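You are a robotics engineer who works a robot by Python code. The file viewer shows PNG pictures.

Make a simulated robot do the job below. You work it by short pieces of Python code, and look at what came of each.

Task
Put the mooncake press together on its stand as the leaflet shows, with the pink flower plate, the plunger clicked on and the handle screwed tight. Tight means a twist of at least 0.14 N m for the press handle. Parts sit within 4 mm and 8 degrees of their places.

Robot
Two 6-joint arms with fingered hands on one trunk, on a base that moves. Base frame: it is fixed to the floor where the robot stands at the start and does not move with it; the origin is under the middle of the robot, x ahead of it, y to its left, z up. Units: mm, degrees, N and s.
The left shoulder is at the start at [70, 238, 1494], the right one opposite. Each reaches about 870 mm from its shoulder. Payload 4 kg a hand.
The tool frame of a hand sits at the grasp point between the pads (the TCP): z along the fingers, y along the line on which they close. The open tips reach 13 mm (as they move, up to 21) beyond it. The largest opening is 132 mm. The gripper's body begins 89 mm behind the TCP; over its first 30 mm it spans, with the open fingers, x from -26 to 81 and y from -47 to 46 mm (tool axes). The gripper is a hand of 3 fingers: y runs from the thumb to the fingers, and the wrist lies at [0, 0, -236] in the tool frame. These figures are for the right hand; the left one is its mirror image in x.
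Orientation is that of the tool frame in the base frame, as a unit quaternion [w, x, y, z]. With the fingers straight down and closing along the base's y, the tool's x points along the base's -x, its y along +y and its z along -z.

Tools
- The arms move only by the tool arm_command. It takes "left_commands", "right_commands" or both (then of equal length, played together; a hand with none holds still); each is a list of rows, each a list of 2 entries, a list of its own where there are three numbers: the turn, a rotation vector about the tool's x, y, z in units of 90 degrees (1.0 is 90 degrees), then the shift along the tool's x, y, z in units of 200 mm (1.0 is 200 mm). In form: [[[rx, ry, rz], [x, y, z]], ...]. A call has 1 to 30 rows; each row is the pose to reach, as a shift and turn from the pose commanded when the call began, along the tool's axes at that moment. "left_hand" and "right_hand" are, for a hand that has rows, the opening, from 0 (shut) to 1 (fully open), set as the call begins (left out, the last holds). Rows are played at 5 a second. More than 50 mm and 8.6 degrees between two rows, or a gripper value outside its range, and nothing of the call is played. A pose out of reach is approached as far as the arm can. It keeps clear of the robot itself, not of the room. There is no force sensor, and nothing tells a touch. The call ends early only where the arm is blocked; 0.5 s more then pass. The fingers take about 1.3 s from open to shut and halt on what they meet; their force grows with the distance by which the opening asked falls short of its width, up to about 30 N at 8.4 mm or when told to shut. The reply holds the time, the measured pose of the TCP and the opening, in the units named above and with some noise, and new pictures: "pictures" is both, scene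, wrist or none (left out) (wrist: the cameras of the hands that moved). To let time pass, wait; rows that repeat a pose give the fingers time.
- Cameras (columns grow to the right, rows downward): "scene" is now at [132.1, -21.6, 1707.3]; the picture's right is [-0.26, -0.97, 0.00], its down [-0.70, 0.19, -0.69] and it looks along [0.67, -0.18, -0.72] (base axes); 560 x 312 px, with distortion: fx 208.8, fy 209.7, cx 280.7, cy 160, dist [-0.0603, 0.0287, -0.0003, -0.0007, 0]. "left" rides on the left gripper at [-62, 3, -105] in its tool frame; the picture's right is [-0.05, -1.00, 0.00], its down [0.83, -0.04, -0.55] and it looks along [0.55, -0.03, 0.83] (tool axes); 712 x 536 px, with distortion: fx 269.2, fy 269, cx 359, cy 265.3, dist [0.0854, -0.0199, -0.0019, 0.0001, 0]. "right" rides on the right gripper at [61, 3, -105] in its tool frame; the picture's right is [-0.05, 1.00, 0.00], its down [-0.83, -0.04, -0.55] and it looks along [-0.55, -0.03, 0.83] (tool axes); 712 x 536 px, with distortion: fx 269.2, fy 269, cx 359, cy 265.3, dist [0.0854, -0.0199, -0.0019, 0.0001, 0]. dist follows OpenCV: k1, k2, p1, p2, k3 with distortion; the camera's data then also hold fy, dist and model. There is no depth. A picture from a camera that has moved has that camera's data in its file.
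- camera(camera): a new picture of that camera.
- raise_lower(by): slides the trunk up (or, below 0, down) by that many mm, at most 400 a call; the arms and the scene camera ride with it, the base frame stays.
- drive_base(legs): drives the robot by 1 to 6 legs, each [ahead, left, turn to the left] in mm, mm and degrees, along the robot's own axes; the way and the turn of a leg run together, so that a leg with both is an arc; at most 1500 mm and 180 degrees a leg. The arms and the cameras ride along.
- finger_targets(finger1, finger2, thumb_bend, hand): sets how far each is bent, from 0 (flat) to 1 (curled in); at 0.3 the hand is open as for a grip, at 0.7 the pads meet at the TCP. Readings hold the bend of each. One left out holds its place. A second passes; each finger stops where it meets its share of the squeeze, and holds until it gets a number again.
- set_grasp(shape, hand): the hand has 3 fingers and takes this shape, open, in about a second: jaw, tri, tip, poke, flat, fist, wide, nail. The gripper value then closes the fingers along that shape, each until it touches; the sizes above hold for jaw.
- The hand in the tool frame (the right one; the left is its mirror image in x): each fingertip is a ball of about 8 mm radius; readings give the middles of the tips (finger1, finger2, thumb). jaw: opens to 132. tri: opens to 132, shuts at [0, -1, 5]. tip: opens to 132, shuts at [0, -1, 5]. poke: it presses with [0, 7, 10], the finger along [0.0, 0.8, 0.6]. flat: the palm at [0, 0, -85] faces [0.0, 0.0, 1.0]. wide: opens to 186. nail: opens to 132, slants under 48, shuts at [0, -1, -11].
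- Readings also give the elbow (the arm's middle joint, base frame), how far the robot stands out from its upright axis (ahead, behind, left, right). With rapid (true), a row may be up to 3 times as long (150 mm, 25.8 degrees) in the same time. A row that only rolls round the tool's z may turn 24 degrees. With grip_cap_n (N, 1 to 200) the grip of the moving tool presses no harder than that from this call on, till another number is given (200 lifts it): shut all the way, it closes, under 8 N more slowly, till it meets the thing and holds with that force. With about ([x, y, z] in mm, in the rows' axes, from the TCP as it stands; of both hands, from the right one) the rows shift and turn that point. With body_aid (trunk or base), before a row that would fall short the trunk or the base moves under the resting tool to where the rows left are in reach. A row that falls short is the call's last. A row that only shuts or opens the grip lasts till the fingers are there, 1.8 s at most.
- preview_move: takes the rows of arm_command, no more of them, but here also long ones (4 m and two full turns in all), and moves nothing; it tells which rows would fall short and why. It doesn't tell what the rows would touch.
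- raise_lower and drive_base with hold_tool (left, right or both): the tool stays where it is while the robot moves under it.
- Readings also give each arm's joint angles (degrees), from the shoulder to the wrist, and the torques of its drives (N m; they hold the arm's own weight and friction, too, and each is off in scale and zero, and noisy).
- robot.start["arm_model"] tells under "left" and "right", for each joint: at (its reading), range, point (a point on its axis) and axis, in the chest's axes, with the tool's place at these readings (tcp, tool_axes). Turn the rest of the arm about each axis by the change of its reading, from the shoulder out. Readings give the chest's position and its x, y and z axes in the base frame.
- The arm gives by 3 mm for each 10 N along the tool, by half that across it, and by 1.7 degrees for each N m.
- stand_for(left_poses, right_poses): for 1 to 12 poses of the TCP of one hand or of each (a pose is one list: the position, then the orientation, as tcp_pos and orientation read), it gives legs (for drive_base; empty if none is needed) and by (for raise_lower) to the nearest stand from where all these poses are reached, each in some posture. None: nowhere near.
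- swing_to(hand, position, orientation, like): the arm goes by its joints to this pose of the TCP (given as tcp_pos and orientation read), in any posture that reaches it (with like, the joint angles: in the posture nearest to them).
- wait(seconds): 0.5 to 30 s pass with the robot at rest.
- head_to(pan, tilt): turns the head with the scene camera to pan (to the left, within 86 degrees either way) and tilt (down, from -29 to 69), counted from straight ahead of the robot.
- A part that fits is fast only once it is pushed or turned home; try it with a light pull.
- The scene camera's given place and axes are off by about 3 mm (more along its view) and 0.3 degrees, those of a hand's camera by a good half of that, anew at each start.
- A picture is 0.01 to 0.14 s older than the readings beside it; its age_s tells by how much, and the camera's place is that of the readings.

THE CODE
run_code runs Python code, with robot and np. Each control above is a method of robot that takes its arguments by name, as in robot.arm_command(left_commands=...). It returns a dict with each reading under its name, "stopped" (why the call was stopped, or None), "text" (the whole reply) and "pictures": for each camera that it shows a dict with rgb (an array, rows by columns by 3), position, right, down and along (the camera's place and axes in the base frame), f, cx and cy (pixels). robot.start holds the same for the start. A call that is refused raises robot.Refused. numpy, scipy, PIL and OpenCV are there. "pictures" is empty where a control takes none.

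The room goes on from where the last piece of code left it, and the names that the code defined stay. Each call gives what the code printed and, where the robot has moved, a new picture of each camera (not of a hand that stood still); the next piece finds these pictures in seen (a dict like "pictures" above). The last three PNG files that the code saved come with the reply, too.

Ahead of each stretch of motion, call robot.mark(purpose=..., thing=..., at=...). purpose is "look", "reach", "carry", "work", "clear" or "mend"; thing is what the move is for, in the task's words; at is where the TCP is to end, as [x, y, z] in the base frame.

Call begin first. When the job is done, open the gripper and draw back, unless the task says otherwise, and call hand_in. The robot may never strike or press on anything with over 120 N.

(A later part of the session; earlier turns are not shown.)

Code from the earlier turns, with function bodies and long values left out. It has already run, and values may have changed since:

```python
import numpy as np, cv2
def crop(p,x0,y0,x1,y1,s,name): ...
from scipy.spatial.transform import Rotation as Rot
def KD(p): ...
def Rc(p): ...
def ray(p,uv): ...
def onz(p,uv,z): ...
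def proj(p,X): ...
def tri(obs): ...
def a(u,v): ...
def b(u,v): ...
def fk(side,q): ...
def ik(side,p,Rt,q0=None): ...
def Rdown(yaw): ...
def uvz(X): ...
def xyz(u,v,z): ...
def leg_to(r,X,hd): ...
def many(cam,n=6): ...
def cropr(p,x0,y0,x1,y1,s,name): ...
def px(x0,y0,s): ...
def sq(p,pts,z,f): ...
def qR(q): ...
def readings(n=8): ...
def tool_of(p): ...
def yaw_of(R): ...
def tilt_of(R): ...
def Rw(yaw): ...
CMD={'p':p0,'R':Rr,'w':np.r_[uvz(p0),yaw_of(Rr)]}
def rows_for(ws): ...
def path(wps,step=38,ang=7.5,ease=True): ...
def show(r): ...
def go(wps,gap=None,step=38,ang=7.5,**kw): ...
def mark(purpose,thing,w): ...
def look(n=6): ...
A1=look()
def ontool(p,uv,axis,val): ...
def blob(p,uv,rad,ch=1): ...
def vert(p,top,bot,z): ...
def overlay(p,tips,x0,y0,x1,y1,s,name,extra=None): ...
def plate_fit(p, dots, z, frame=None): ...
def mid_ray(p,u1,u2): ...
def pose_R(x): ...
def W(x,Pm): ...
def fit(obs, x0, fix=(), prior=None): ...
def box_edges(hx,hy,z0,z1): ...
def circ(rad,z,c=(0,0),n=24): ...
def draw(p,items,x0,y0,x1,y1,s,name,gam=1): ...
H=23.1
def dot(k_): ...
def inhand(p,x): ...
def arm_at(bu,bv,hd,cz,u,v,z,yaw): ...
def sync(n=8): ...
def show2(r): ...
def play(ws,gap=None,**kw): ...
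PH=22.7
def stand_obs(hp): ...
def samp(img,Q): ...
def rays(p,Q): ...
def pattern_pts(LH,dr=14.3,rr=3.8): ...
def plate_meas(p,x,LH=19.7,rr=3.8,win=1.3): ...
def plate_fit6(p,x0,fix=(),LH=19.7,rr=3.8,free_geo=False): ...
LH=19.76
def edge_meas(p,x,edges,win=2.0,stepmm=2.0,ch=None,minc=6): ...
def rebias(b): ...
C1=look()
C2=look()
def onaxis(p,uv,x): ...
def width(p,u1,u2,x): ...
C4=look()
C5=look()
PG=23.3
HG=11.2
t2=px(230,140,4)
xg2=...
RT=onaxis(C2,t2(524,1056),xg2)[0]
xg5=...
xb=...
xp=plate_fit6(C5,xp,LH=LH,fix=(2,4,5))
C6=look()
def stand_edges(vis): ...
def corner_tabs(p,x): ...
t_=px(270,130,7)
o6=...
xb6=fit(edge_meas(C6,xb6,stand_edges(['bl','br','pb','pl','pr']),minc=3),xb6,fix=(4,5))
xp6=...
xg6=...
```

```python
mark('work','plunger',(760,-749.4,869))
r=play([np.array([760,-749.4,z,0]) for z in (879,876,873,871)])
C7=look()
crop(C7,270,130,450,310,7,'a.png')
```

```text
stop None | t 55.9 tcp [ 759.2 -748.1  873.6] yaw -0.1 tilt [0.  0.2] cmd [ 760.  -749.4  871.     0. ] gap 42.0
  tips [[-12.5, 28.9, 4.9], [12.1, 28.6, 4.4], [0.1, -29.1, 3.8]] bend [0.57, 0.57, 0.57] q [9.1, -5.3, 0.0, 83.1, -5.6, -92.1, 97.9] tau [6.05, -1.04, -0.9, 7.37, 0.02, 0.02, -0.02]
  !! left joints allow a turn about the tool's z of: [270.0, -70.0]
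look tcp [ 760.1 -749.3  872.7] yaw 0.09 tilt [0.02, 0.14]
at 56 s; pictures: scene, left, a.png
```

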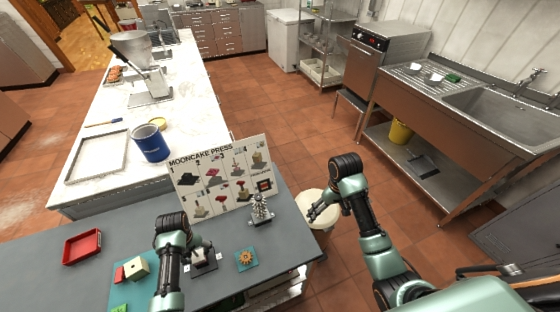

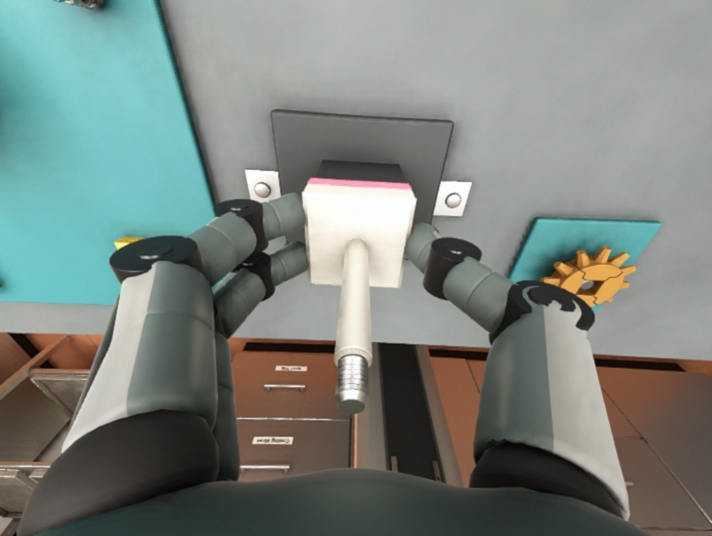

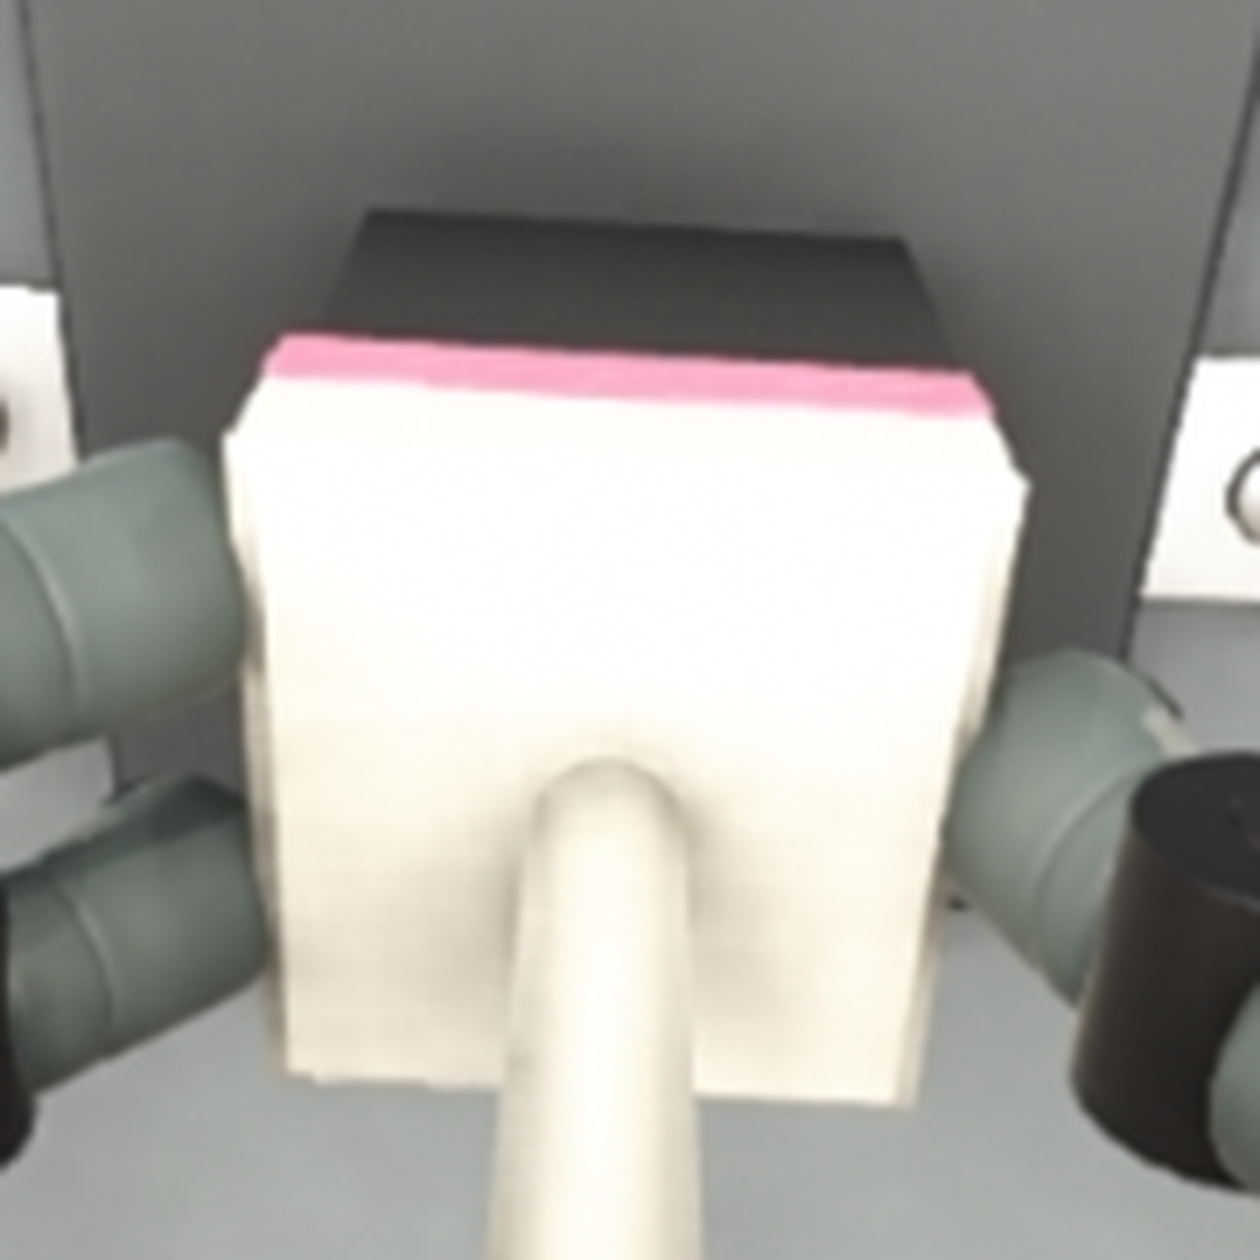

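```python
r=play([np.array([760,-749.4,z,0]) for z in (871,869,867,865,864,864)],gap=0,grip_cap_n=22)
C8=look()
crop(C8,270,130,450,310,7,'a.png')
```

```text
stop None | t 57.2 tcp [ 759.4 -748.1  872.3] yaw -0.0 tilt [0.4 0.3] cmd [ 760.  -749.4  864.     0. ] gap 41.7
  tips [[-12.3, 28.2, 5.4], [11.4, 27.5, 4.6], [0.1, -29.1, 3.8]] bend [0.58, 0.58, 0.58] q [9.2, -5.2, 0.0, 82.5, -5.4, -91.4, 98.0] tau [2.92, -0.74, -0.75, 1.68, 0.3, 0.43, 0.01]
  !! left joints allow a turn about the tool's z of: [270.0, -70.0]
look tcp [ 758.  -747.3  871.7] yaw -0.02 tilt [0.47, 0.13]
at 57 s; pictures: scene, a.png
```

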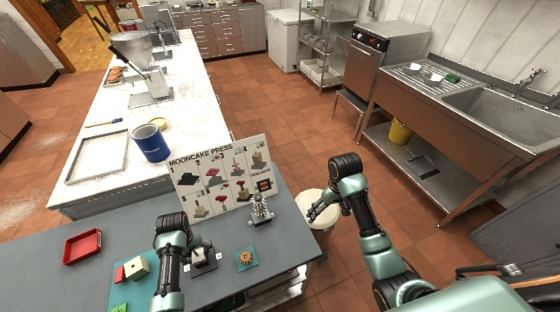

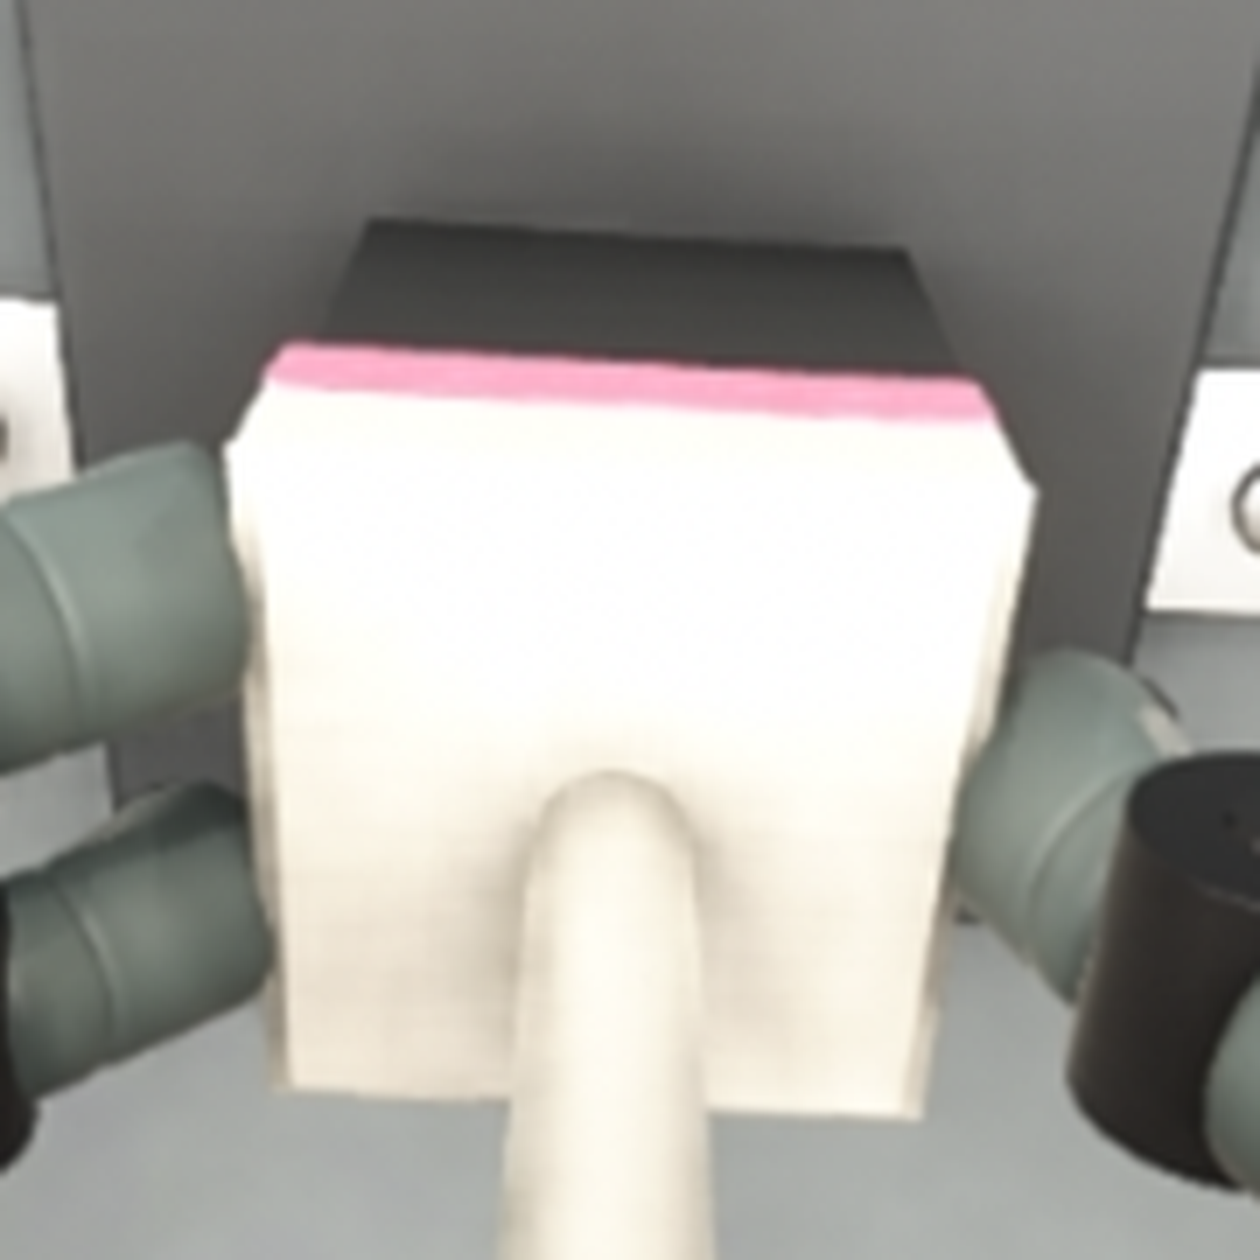

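```python
r=play([np.array([760,-749.2,z,0]) for z in (869,874,877.5)])
C9=look()
crop(C9,270,130,450,310,7,'a.png')
def column(p,x0=345,x1=375):
    rgb=p['rgb'].astype(float);out=[]
    for x in range(x0,x1):
        col=cv2.resize(rgb[155:195,x:x+1],(1,400),interpolation=cv2.INTER_CUBIC)[:,0]
        pk=col[:,0]-col[:,1];i=np.where(pk>pk.max()/2)[0];out.append((155+i[0]/10,155+i[-1]/10))
    return np.mean(out,0)
for p in (C6,C7,C8,C9): c_=column(p);print(c_.round(2).tolist(),round(c_[1]-c_[0],2))
```

```text
stop None | t 58.3 tcp [ 758.6 -748.6  877.1] yaw -0.1 tilt [0.  0.2] cmd [ 760.  -749.2  877.5    0. ] gap 41.7
  tips [[-12.3, 28.2, 5.4], [11.4, 27.5, 4.6], [0.1, -29.1, 3.8]] bend [0.58, 0.58, 0.58] q [8.8, -5.4, 0.0, 84.4, -5.5, -93.1, 97.8] tau [7.54, -0.72, -0.81, 8.0, 0.09, -0.13, 0.0]
  !! left joints allow a turn about the tool's z of: [270.0, -70.0]
look tcp [ 758.6 -748.6  876.7] yaw 0.04 tilt [0.01, 0.07]
[173.5, 186.64] 13.13
[180.36, 186.91] 6.55
[181.5, 187.81] 6.31
[180.47, 186.93] 6.46
at 58 s; pictures: scene, left, a.png
```

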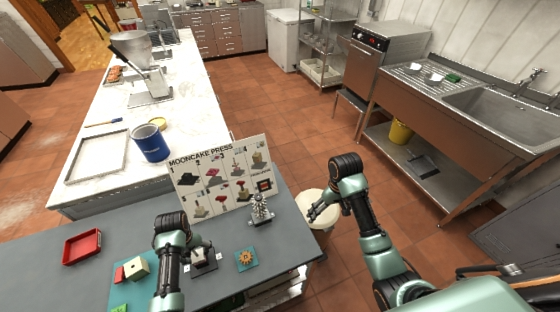

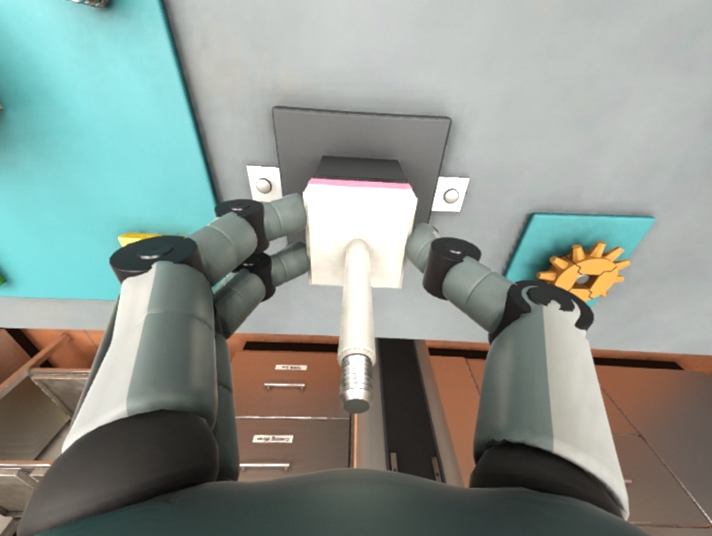

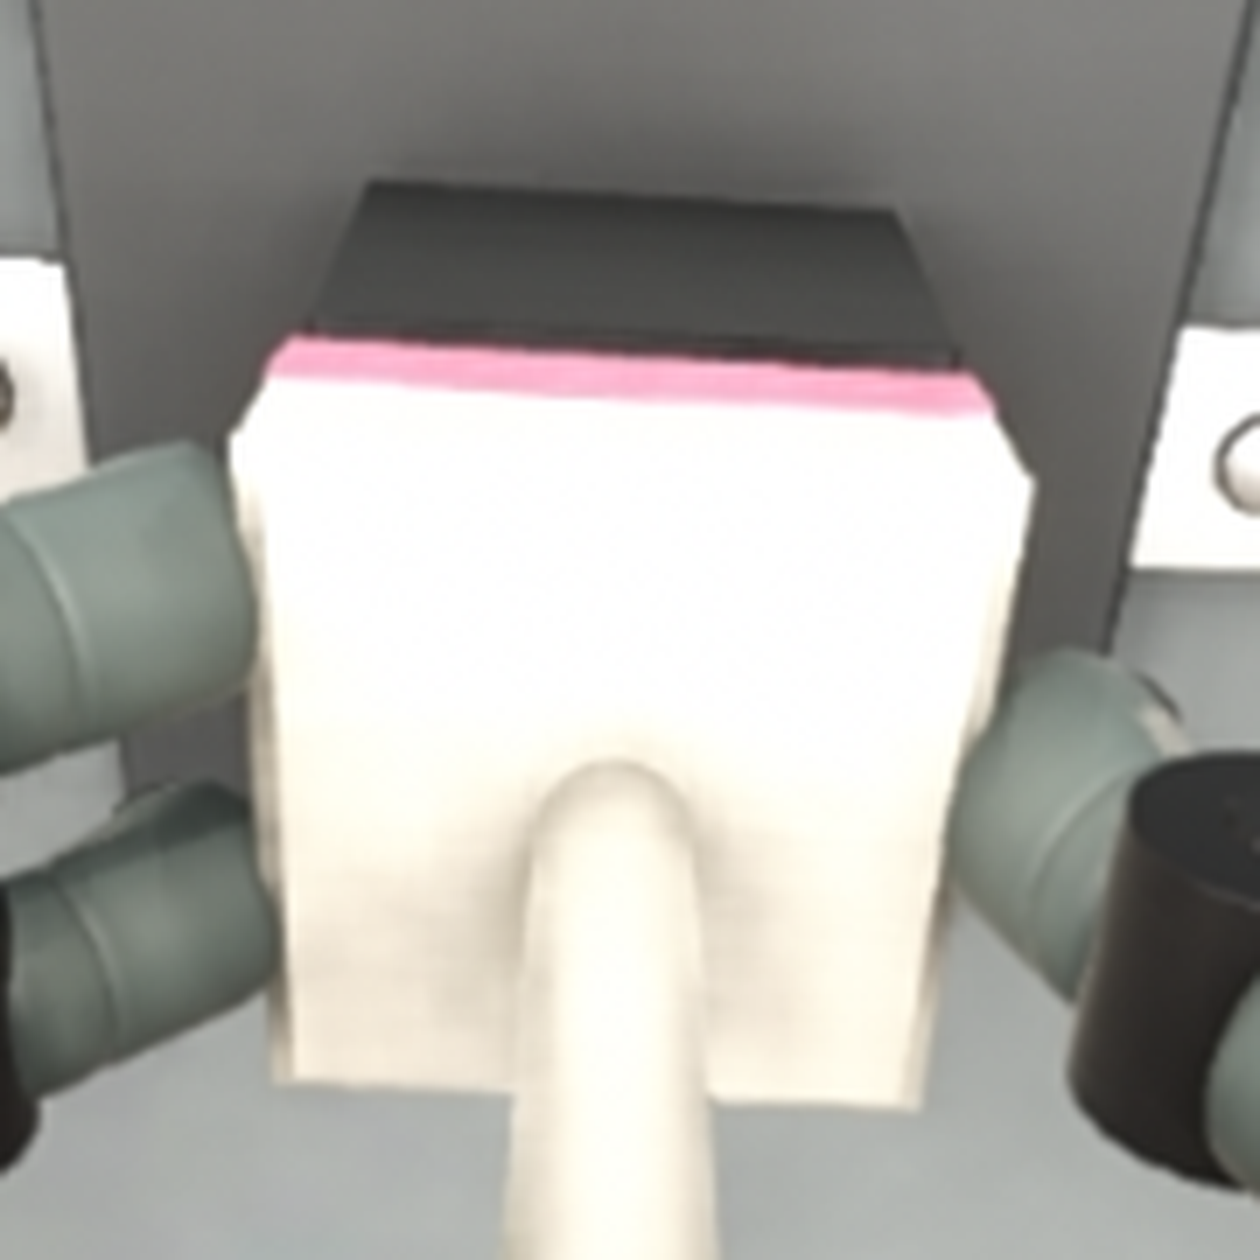

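```python
t_=px(270,130,7)
xb9=fit([(C9,'p',(PH,PH,-42),t_(369,181)),(C9,'p',(PH,-PH,-42),t_(897,210)),(C9,'p',(PH,PH,0),t_(309,320)),(C9,'p',(PH,-PH,0),t_(961,355))],xb6,fix=(4,5))
xb9=fit(edge_meas(C9,xb9,stand_edges(['bl','br','pb','pl','pr']),minc=3),xb9,fix=(4,5))
xg9=fit([(C9,'p',(PG,PG,HG),t_(228,437)),(C9,'p',(PG,-PG,HG),t_(1036,483)),(C9,'p',(-PG,-PG,HG),t_(920,1111)),(C9,'p',(-PG,PG,HG),t_(274,1082)),(C9,'p',(H,H,-9.3),t_(292,336)),(C9,'p',(H,-H,-9.3),t_(974,376)),(C9,'p',(0,0,RT),(356.5,406))],[760,-748,864,0,0,0])
d=xg9-xb9;print(d)
w=CMD['w']+np.array([-d[0]*.5,-d[1],0,0]);print(w)
r=play([np.array([w[0],w[1],z,0]) for z in (875,872.5,871.5)])
C10=look();print(column(C10))
crop(C10,270,130,450,310,7,'a.png')
```

```text
fit [759.8, -747.99, 849.76, 0.03, 0.0, 0.0] rms 0.24 max 0.56
fit [760.1, -747.79, 850.23, 0.03, 0.0, 0.0] rms 0.14 max 0.49
fit [759.49, -747.83, 864.28, -0.25, 0.37, 0.25] rms 0.25 max 0.62
[-0.6 -0.  14.1 -0.3  0.4  0.3]
[ 760.3 -749.2  877.5    0. ]
stop None | t 59.1 tcp [ 760.3 -748.3  872.7] yaw -0.1 tilt [0.  0.2] cmd [ 760.3 -749.2  871.5    0. ] gap 41.7
  tips [[-12.3, 28.2, 5.4], [11.4, 27.5, 4.6], [0.1, -29.1, 3.8]] bend [0.58, 0.58, 0.58] q [9.0, -5.3, 0.0, 83.1, -5.4, -92.0, 97.9] tau [5.82, -0.45, -0.74, 7.16, 0.14, 0.03, -0.02]
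  !! left joints allow a turn about the tool's z of: [270.0, -70.0]
look tcp [ 759.  -748.1  872.3] yaw -0.01 tilt [0.04, 0.07]
[180.5 187. ]
at 59 s; pictures: scene, left, a.png
```

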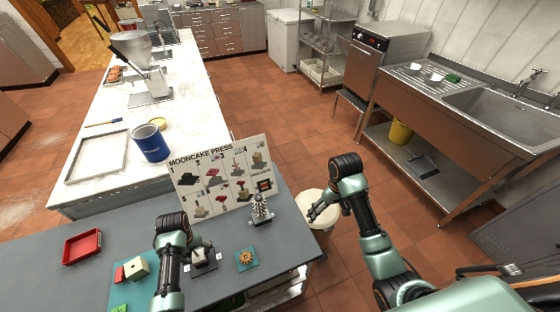

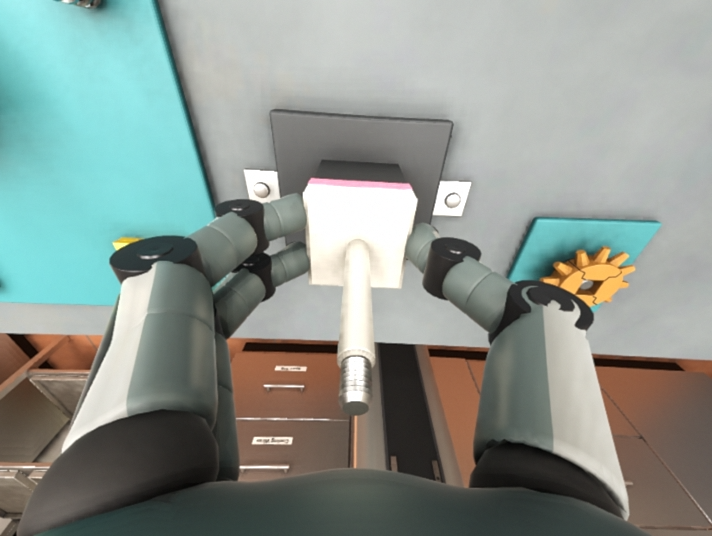

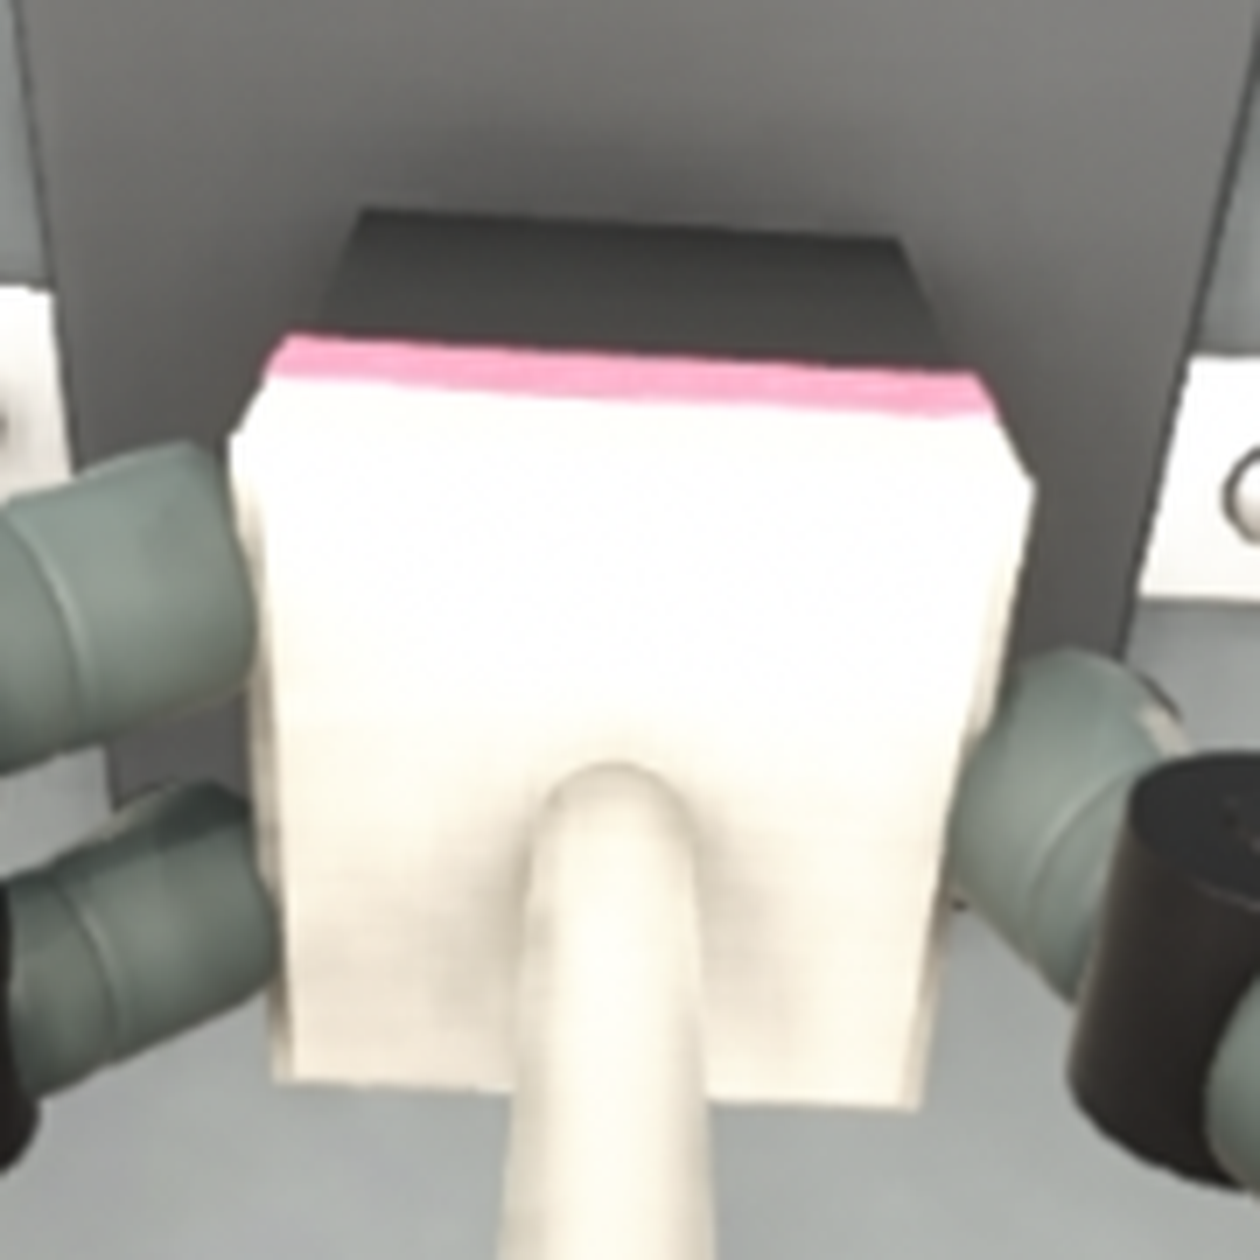

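```python
mark('clear','plunger',(785,-748,915))
r=play([np.array([760.3,-749.2,z,0]) for z in (871.5,872,874,884)],gap=74)
mark('reach','sleeve',(811,-524,864))
r=go([(772,-748,912,0),(803,-735,935,2),(812,-640,935,8),(811,-540,915,13),(811,-524,900,13.8)],step=34)
D1=look()
crop(D1,230,100,510,340,5,'a.png')
```

```text
stop None | t 61.3 tcp [ 758.5 -749.3  883.1] yaw -0.1 tilt [0.  0.2] cmd [ 760.3 -749.2  884.     0. ] gap 72.7
  tips [[-12.2, 43.8, 5.4], [11.7, 43.9, 5.1], [0.2, -46.3, 4.3]] bend [0.48, 0.48, 0.48] q [8.9, -5.5, 0.0, 85.4, -5.6, -94.2, 97.7] tau [7.58, -1.38, -0.91, 8.07, -0.02, -0.19, -0.01]
  !! left joints allow a turn about the tool's z of: [270.0, -70.0]
stop None | t 64.4 tcp [ 809.9 -523.3  900.9] yaw 13.8 tilt [-0.1  0.4] cmd [ 811.  -524.   900.    13.8] gap 72.7
  tips [[-12.2, 43.8, 5.4], [11.7, 43.9, 5.1], [0.2, -46.3, 4.3]] bend [0.48, 0.48, 0.48] q [15.6, 25.6, 0.0, 72.3, 24.2, -89.4, 103.5] tau [7.65, 5.12, -0.9, 7.8, -0.08, -0.18, 0.04]
  !! left joints allow a turn about the tool's z of: [270.0, -60.0]
look tcp [ 810.5 -522.7  899.5] yaw 13.81 tilt [-0.02, 0.23]
at 64 s; pictures: scene, left, a.png
```

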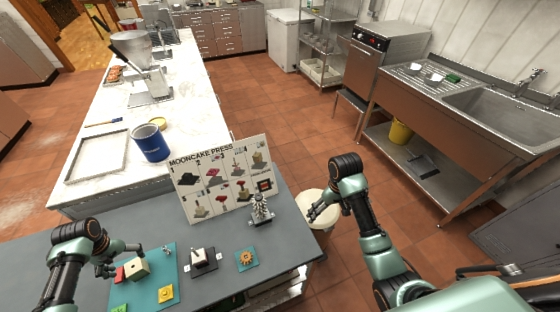

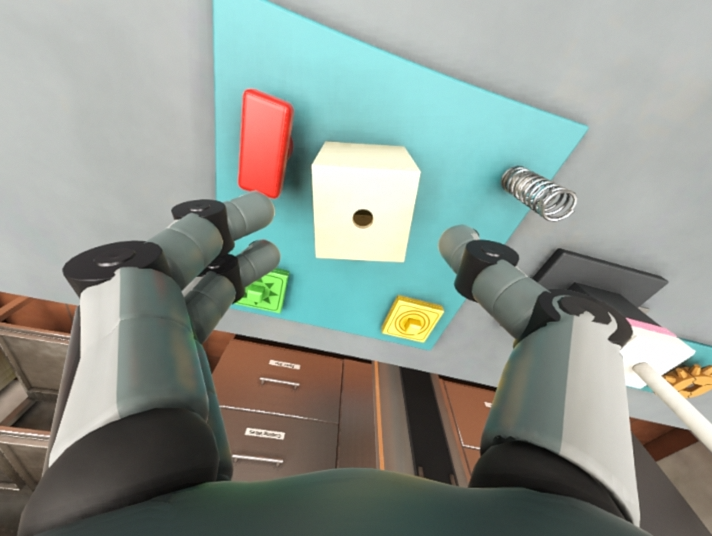

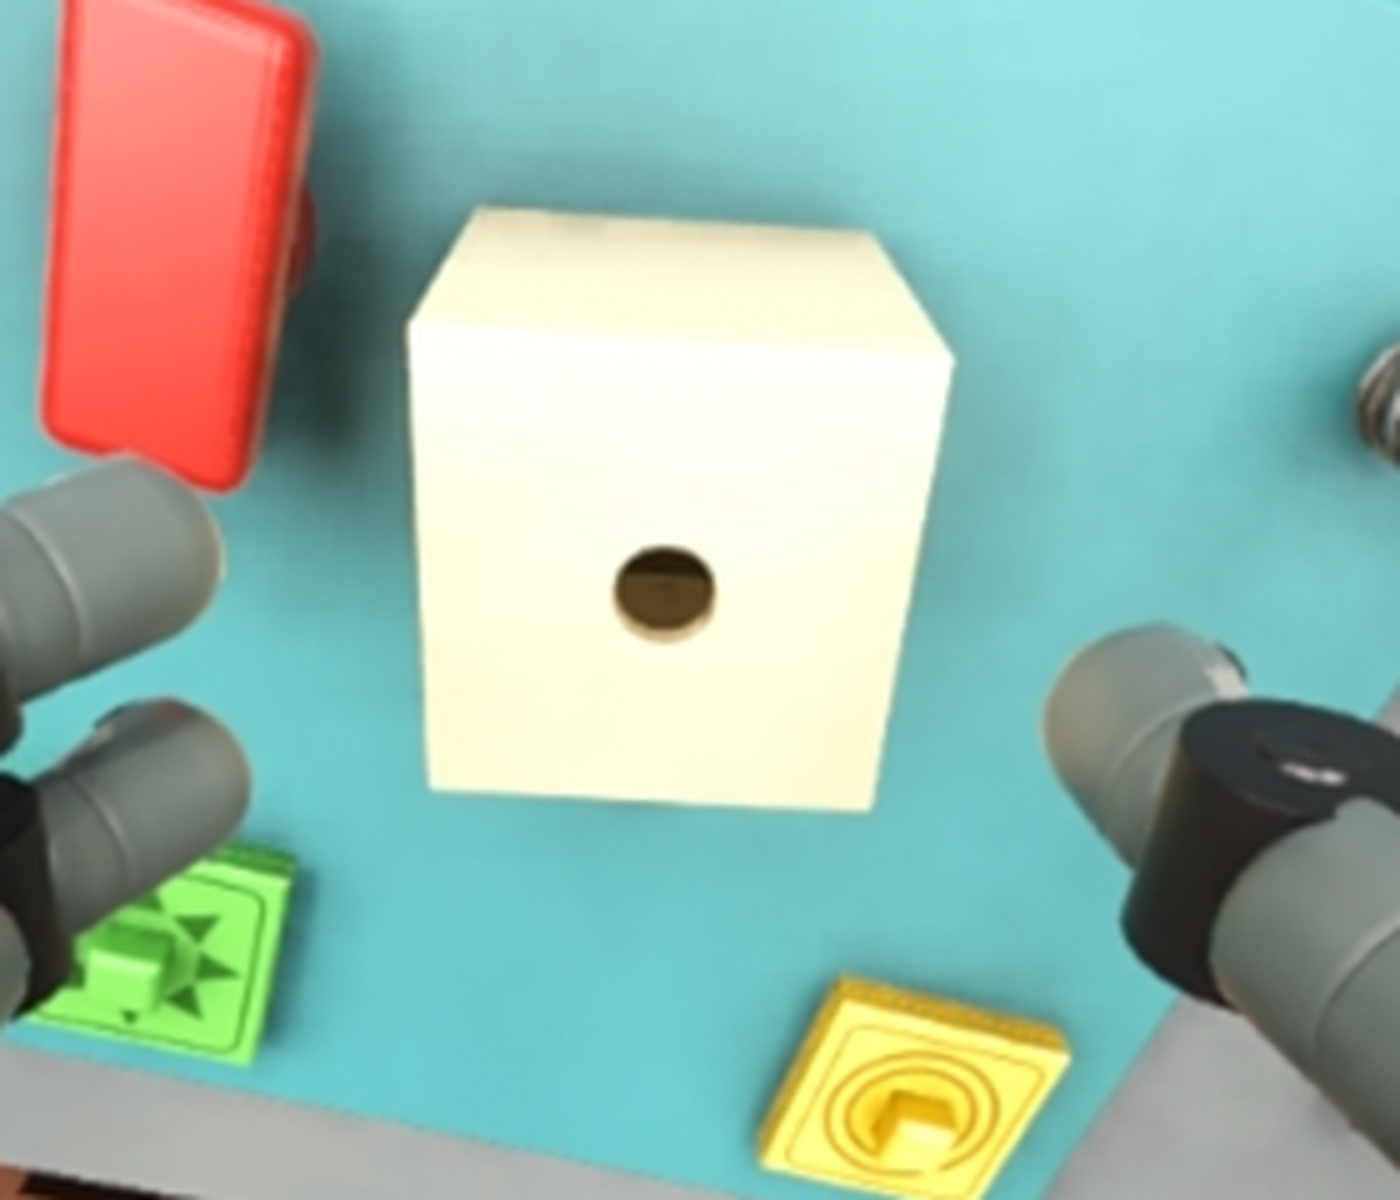

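```python
t_=px(230,100,5)
sl=[(408,324),(955,358),(872,812),(429,790)]
for n,u1,p2,u2 in [('fr',sl[2],C1,(269,154)),('fl',sl[3],C1,(151,162)),('fr',sl[2],A1,(499,131)),('fl',sl[3],A1,(363.5,86.5)),('fr',sl[2],C4,(217,183)),('fl',sl[3],C4,(31,194))]:
    X,e=tri([(D1,t_(*u1)),(p2,u2)]);print(n,uvz(X),e)
for z in (866,868,870): sq(D1,sl,z,t_)
print('height',vert(D1,t_(*sl[0]),t_(478,207),868),vert(D1,t_(*sl[1]),t_(874,232),868))
print('hole',[uvz(onz(D1,t_(*u),868)) for u in [(613,592),(717,597),(667,544),(663,645)]])
crop(D1,220,75,320,210,8,'a.png');crop(D1,485,150,595,235,10,'b.png')
```

```text
fr [ 790.8 -557.1  866.5] [0.3, 0.3]
fl [ 778.5 -504.3  867.3] [0.4, 0.4]
fr [ 792.4 -556.1  868.5] [0.3, 0.3]
fl [ 779.7 -504.   868.3] [0.5, 0.5]
fr [ 791.5 -556.8  867.5] [0.2, 0.2]
fl [ 779.  -504.4  867.7] [0.2, 0.2]
centre [ 810.8 -524.6] sides [54.4 54.  54.4 54.2] ang [13.3 13.5 13.6 13.5] 13.5
centre [ 811.7 -524.3] sides [53.6 53.3 53.6 53.5] ang [13.3 13.5 13.6 13.5] 13.5
centre [ 812.5 -524. ] sides [52.8 52.5 52.9 52.7] ang [13.3 13.5 13.6 13.5] 13.5
height 62.829210395555606 62.36989836581995
hole [array([ 810.5, -518.6,  868. ]), array([ 813.3, -529.7,  868. ]), array([ 817.5, -522.7,  868. ]), array([ 806. , -525.8,  868. ])]
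at 64 s; pictures: a.png, b.png
```

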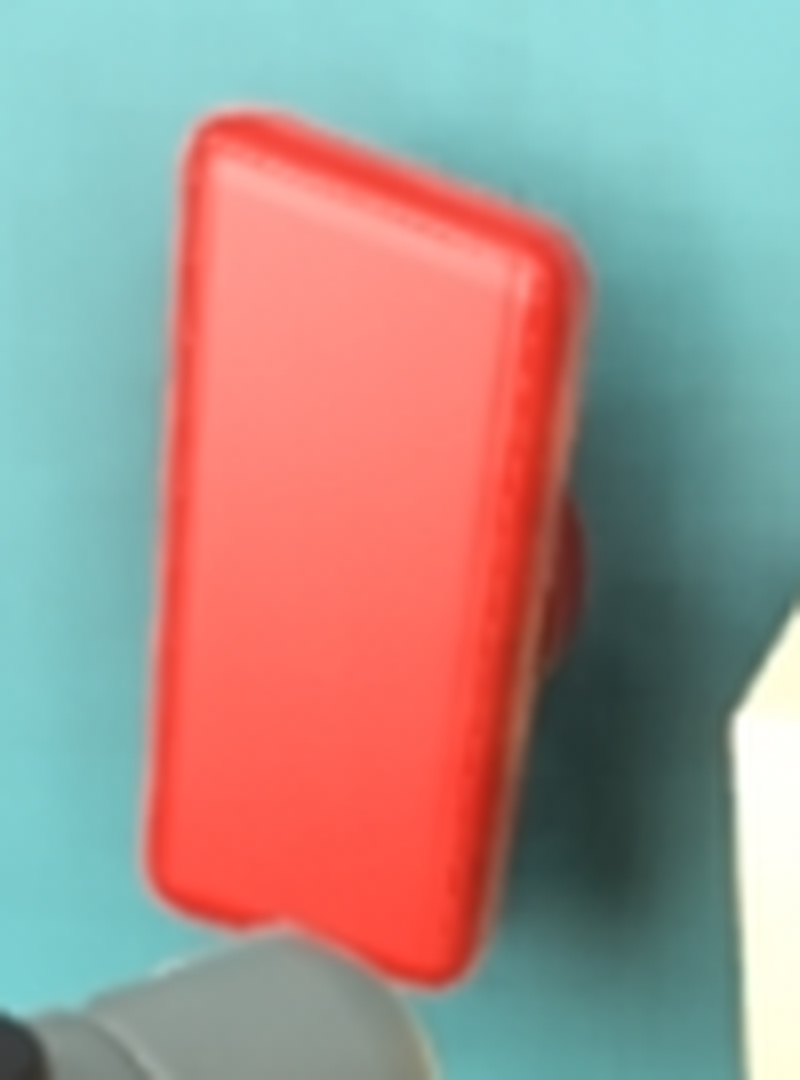

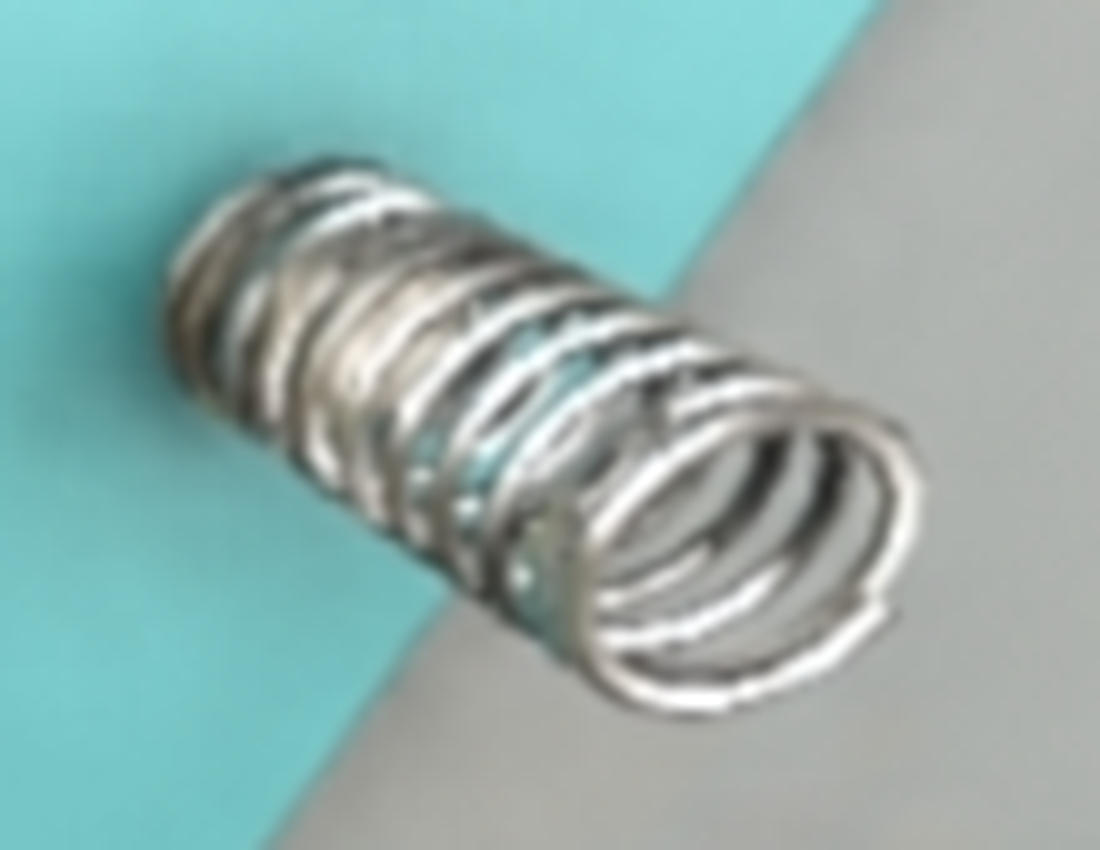

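```python
mark('reach','sleeve',(811.2,-524.5,861.5))
r=go([(811.4,-524.8,861.5,13.6)],gap=68,step=18)
r=play([CMD['w']]*6,gap=0,grip_cap_n=15)
D2=look()
mark('carry','sleeve',(759.5,-748,875))
r=robot.raise_lower(by=20);rebias([0,0,20,0]);show(r);print(r['chest position'])
D3=look()
crop(D3,230,130,510,360,5,'a.png')
ws=path([(809,-535,940,12),(790,-630,1005,6),(759.7,-748.8,1012,0)],34)
print(robot.preview_move(left_commands=rows_for(ws))['text'])
```

```text
stop None | t 65.5 tcp [ 809.4 -524.4  862.2] yaw 13.7 tilt [-0.1  0.2] cmd [ 811.4 -524.8  861.5   13.6] gap 68.1
  tips [[-12.4, 42.3, 4.7], [11.8, 41.5, 5.8], [-0.6, -42.9, 4.1]] bend [0.49, 0.49, 0.5] q [17.0, 23.3, 0.0, 64.3, 22.0, -83.2, 101.2] tau [7.82, 5.34, -0.45, 7.6, -0.12, -0.04, -0.01]
  !! left joints allow a turn about the tool's z of: [270.0, -70.0]
stop None | t 67.5 tcp [ 809.  -524.2  862. ] yaw 13.8 tilt [0.  0.5] cmd [ 811.4 -524.8  861.5   13.6] gap 47.9
  tips [[-12.3, 32.1, 4.6], [11.2, 31.4, 6.1], [0.5, -32.9, 4.2]] bend [0.55, 0.55, 0.55] q [16.9, 23.3, 0.0, 64.3, 22.0, -83.1, 101.2] tau [8.62, 4.85, -0.64, 7.6, 0.04, -0.13, -0.02]
  !! left joints allow a turn about the tool's z of: [270.0, -70.0]
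look tcp [ 809.2 -525.1  860.6] yaw 13.87 tilt [-0.1, 0.3]
stop None | t 68.5 tcp [ 810.2 -523.9  882. ] yaw 13.8 tilt [0.  0.5] cmd [ 811.4 -524.8  881.5   13.6] gap 47.9
  tips [[-12.3, 32.1, 4.6], [11.2, 31.4, 6.1], [0.5, -32.9, 4.2]] bend [0.55, 0.55, 0.55] q [17.0, 23.3, 0.0, 64.3, 22.0, -83.2, 101.2] tau [8.65, 5.64, -0.75, 8.24, 0.04, -0.27, 0.03]
[618.3, -693.6, 1456.1]
look tcp [ 810.8 -523.6  882.2] yaw 13.83 tilt [0.08, 0.32]
every row is in reach
left fingertips at the last pose, as now bent (base frame): [[999.0, -330.0, 1007.0], [977.0, -340.0, 1006.0], [1015.0, -395.0, 1008.0]]
at 68 s; pictures: scene, right, left, a.png
```

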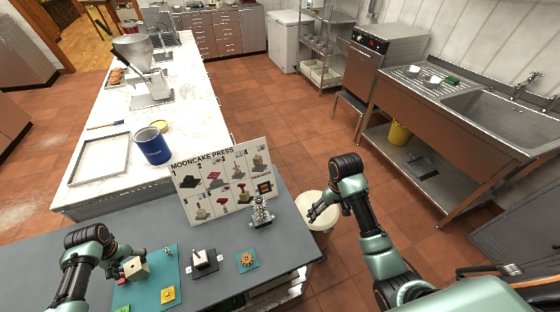

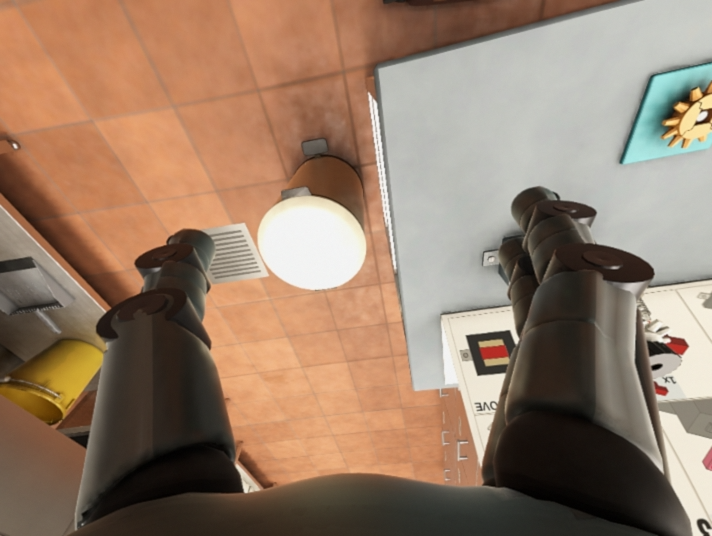

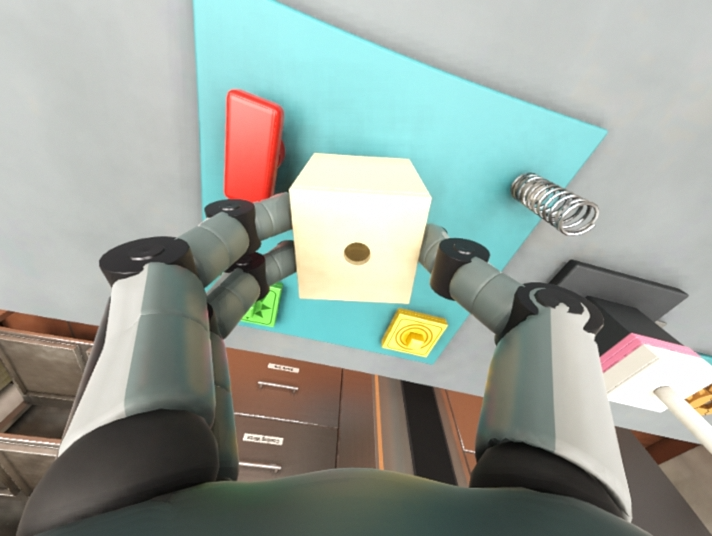

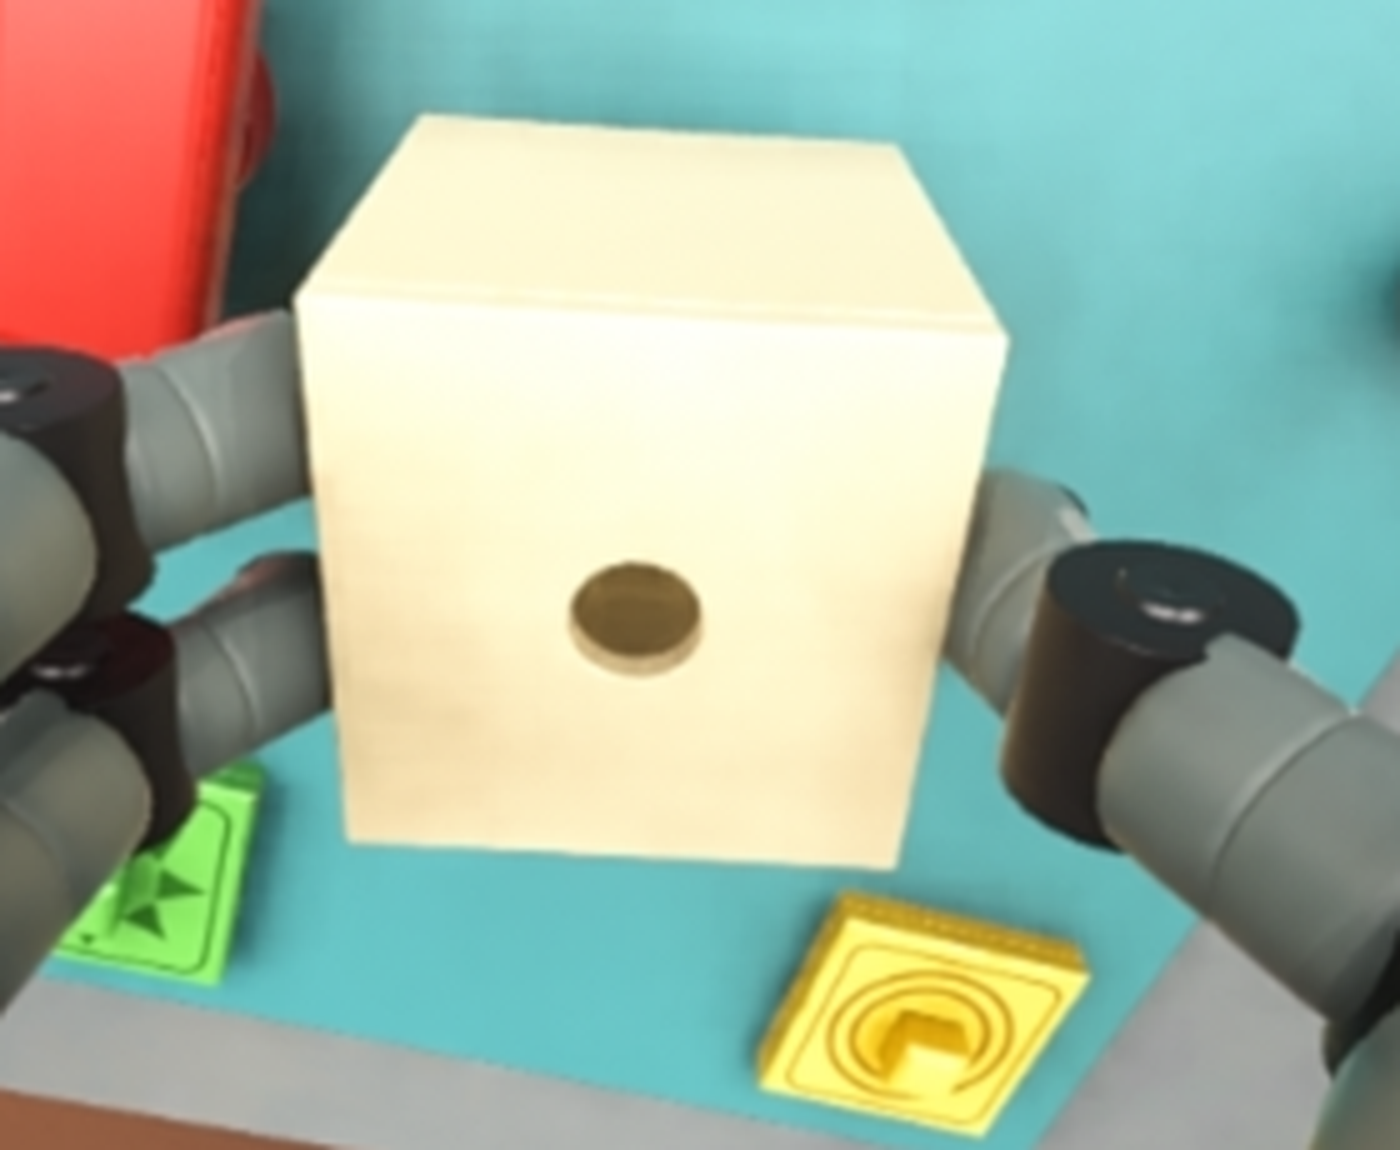

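```python
t_=px(230,130,5)
SH=26.85;SL=62.5
def sleeve_fit(p,pts,x0,f):
    Ms=[(SH,SH,0),(SH,-SH,0),(-SH,-SH,0),(-SH,SH,0),(SH,SH,-SL),(SH,-SH,-SL)]
    return fit([(p,'p',M,f(*u)) for M,u in zip(Ms,pts)],x0)
xs3=sleeve_fit(D3,[(293,298),(1009,338),(895,870),(349,841),(423,113),(897,145)],[811,-524,888,13.5,0,0],t_)
SLE=[(e,0) for e in [((SH,22,-SL),(SH,-22,-SL)),((SH,SH,-58),(SH,SH,-6)),((SH,-SH,-58),(SH,-SH,-6)),((-SH,22,0),(-SH,-22,0)),((22,SH,0),(-22,SH,0)),((22,-SH,0),(-22,-SH,0))]]
xs3=fit(edge_meas(D3,xs3,SLE),xs3)
ph,Rh=inhand(D3,xs3);print(ph,Rot.from_matrix(np.diag([-1.,1,-1])@Rh).as_euler('zyx',degrees=True).round(2))
r=go([(809,-535,940,12),(785,-620,1003,6),(758,-690,1013,1.5)],step=34)
D4=look()
crop(D4,270,90,560,320,5,'a.png')
```

```text
fit [811.11, -522.52, 887.88, 13.73, -0.54, -0.52] rms 0.15 max 0.34
fit [811.22, -522.46, 887.93, 13.67, -0.41, -0.32] rms 0.12 max 0.47
[-0.7  1.  -5.8] [-0.2 -0.2 -0.7]
stop None | t 70.7 tcp [ 757.4 -691.7 1013.3] yaw 1.4 tilt [-0.3  0.4] cmd [ 758.  -690.  1013.     1.5] gap 47.8
  tips [[-12.3, 32.1, 4.6], [11.2, 31.4, 6.1], [0.5, -32.9, 4.2]] bend [0.55, 0.55, 0.56] q [10.5, 4.2, 0.0, 103.8, 4.1, -114.3, 99.7] tau [7.76, 0.49, -0.76, 7.9, -0.07, -0.14, 0.01]
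  !! left joints allow a turn about the tool's z of: [270.0, -70.0]
look tcp [ 756.4 -690.7 1012.8] yaw 1.48 tilt [-0.21, 0.22]
at 71 s; pictures: scene, left, a.png
```

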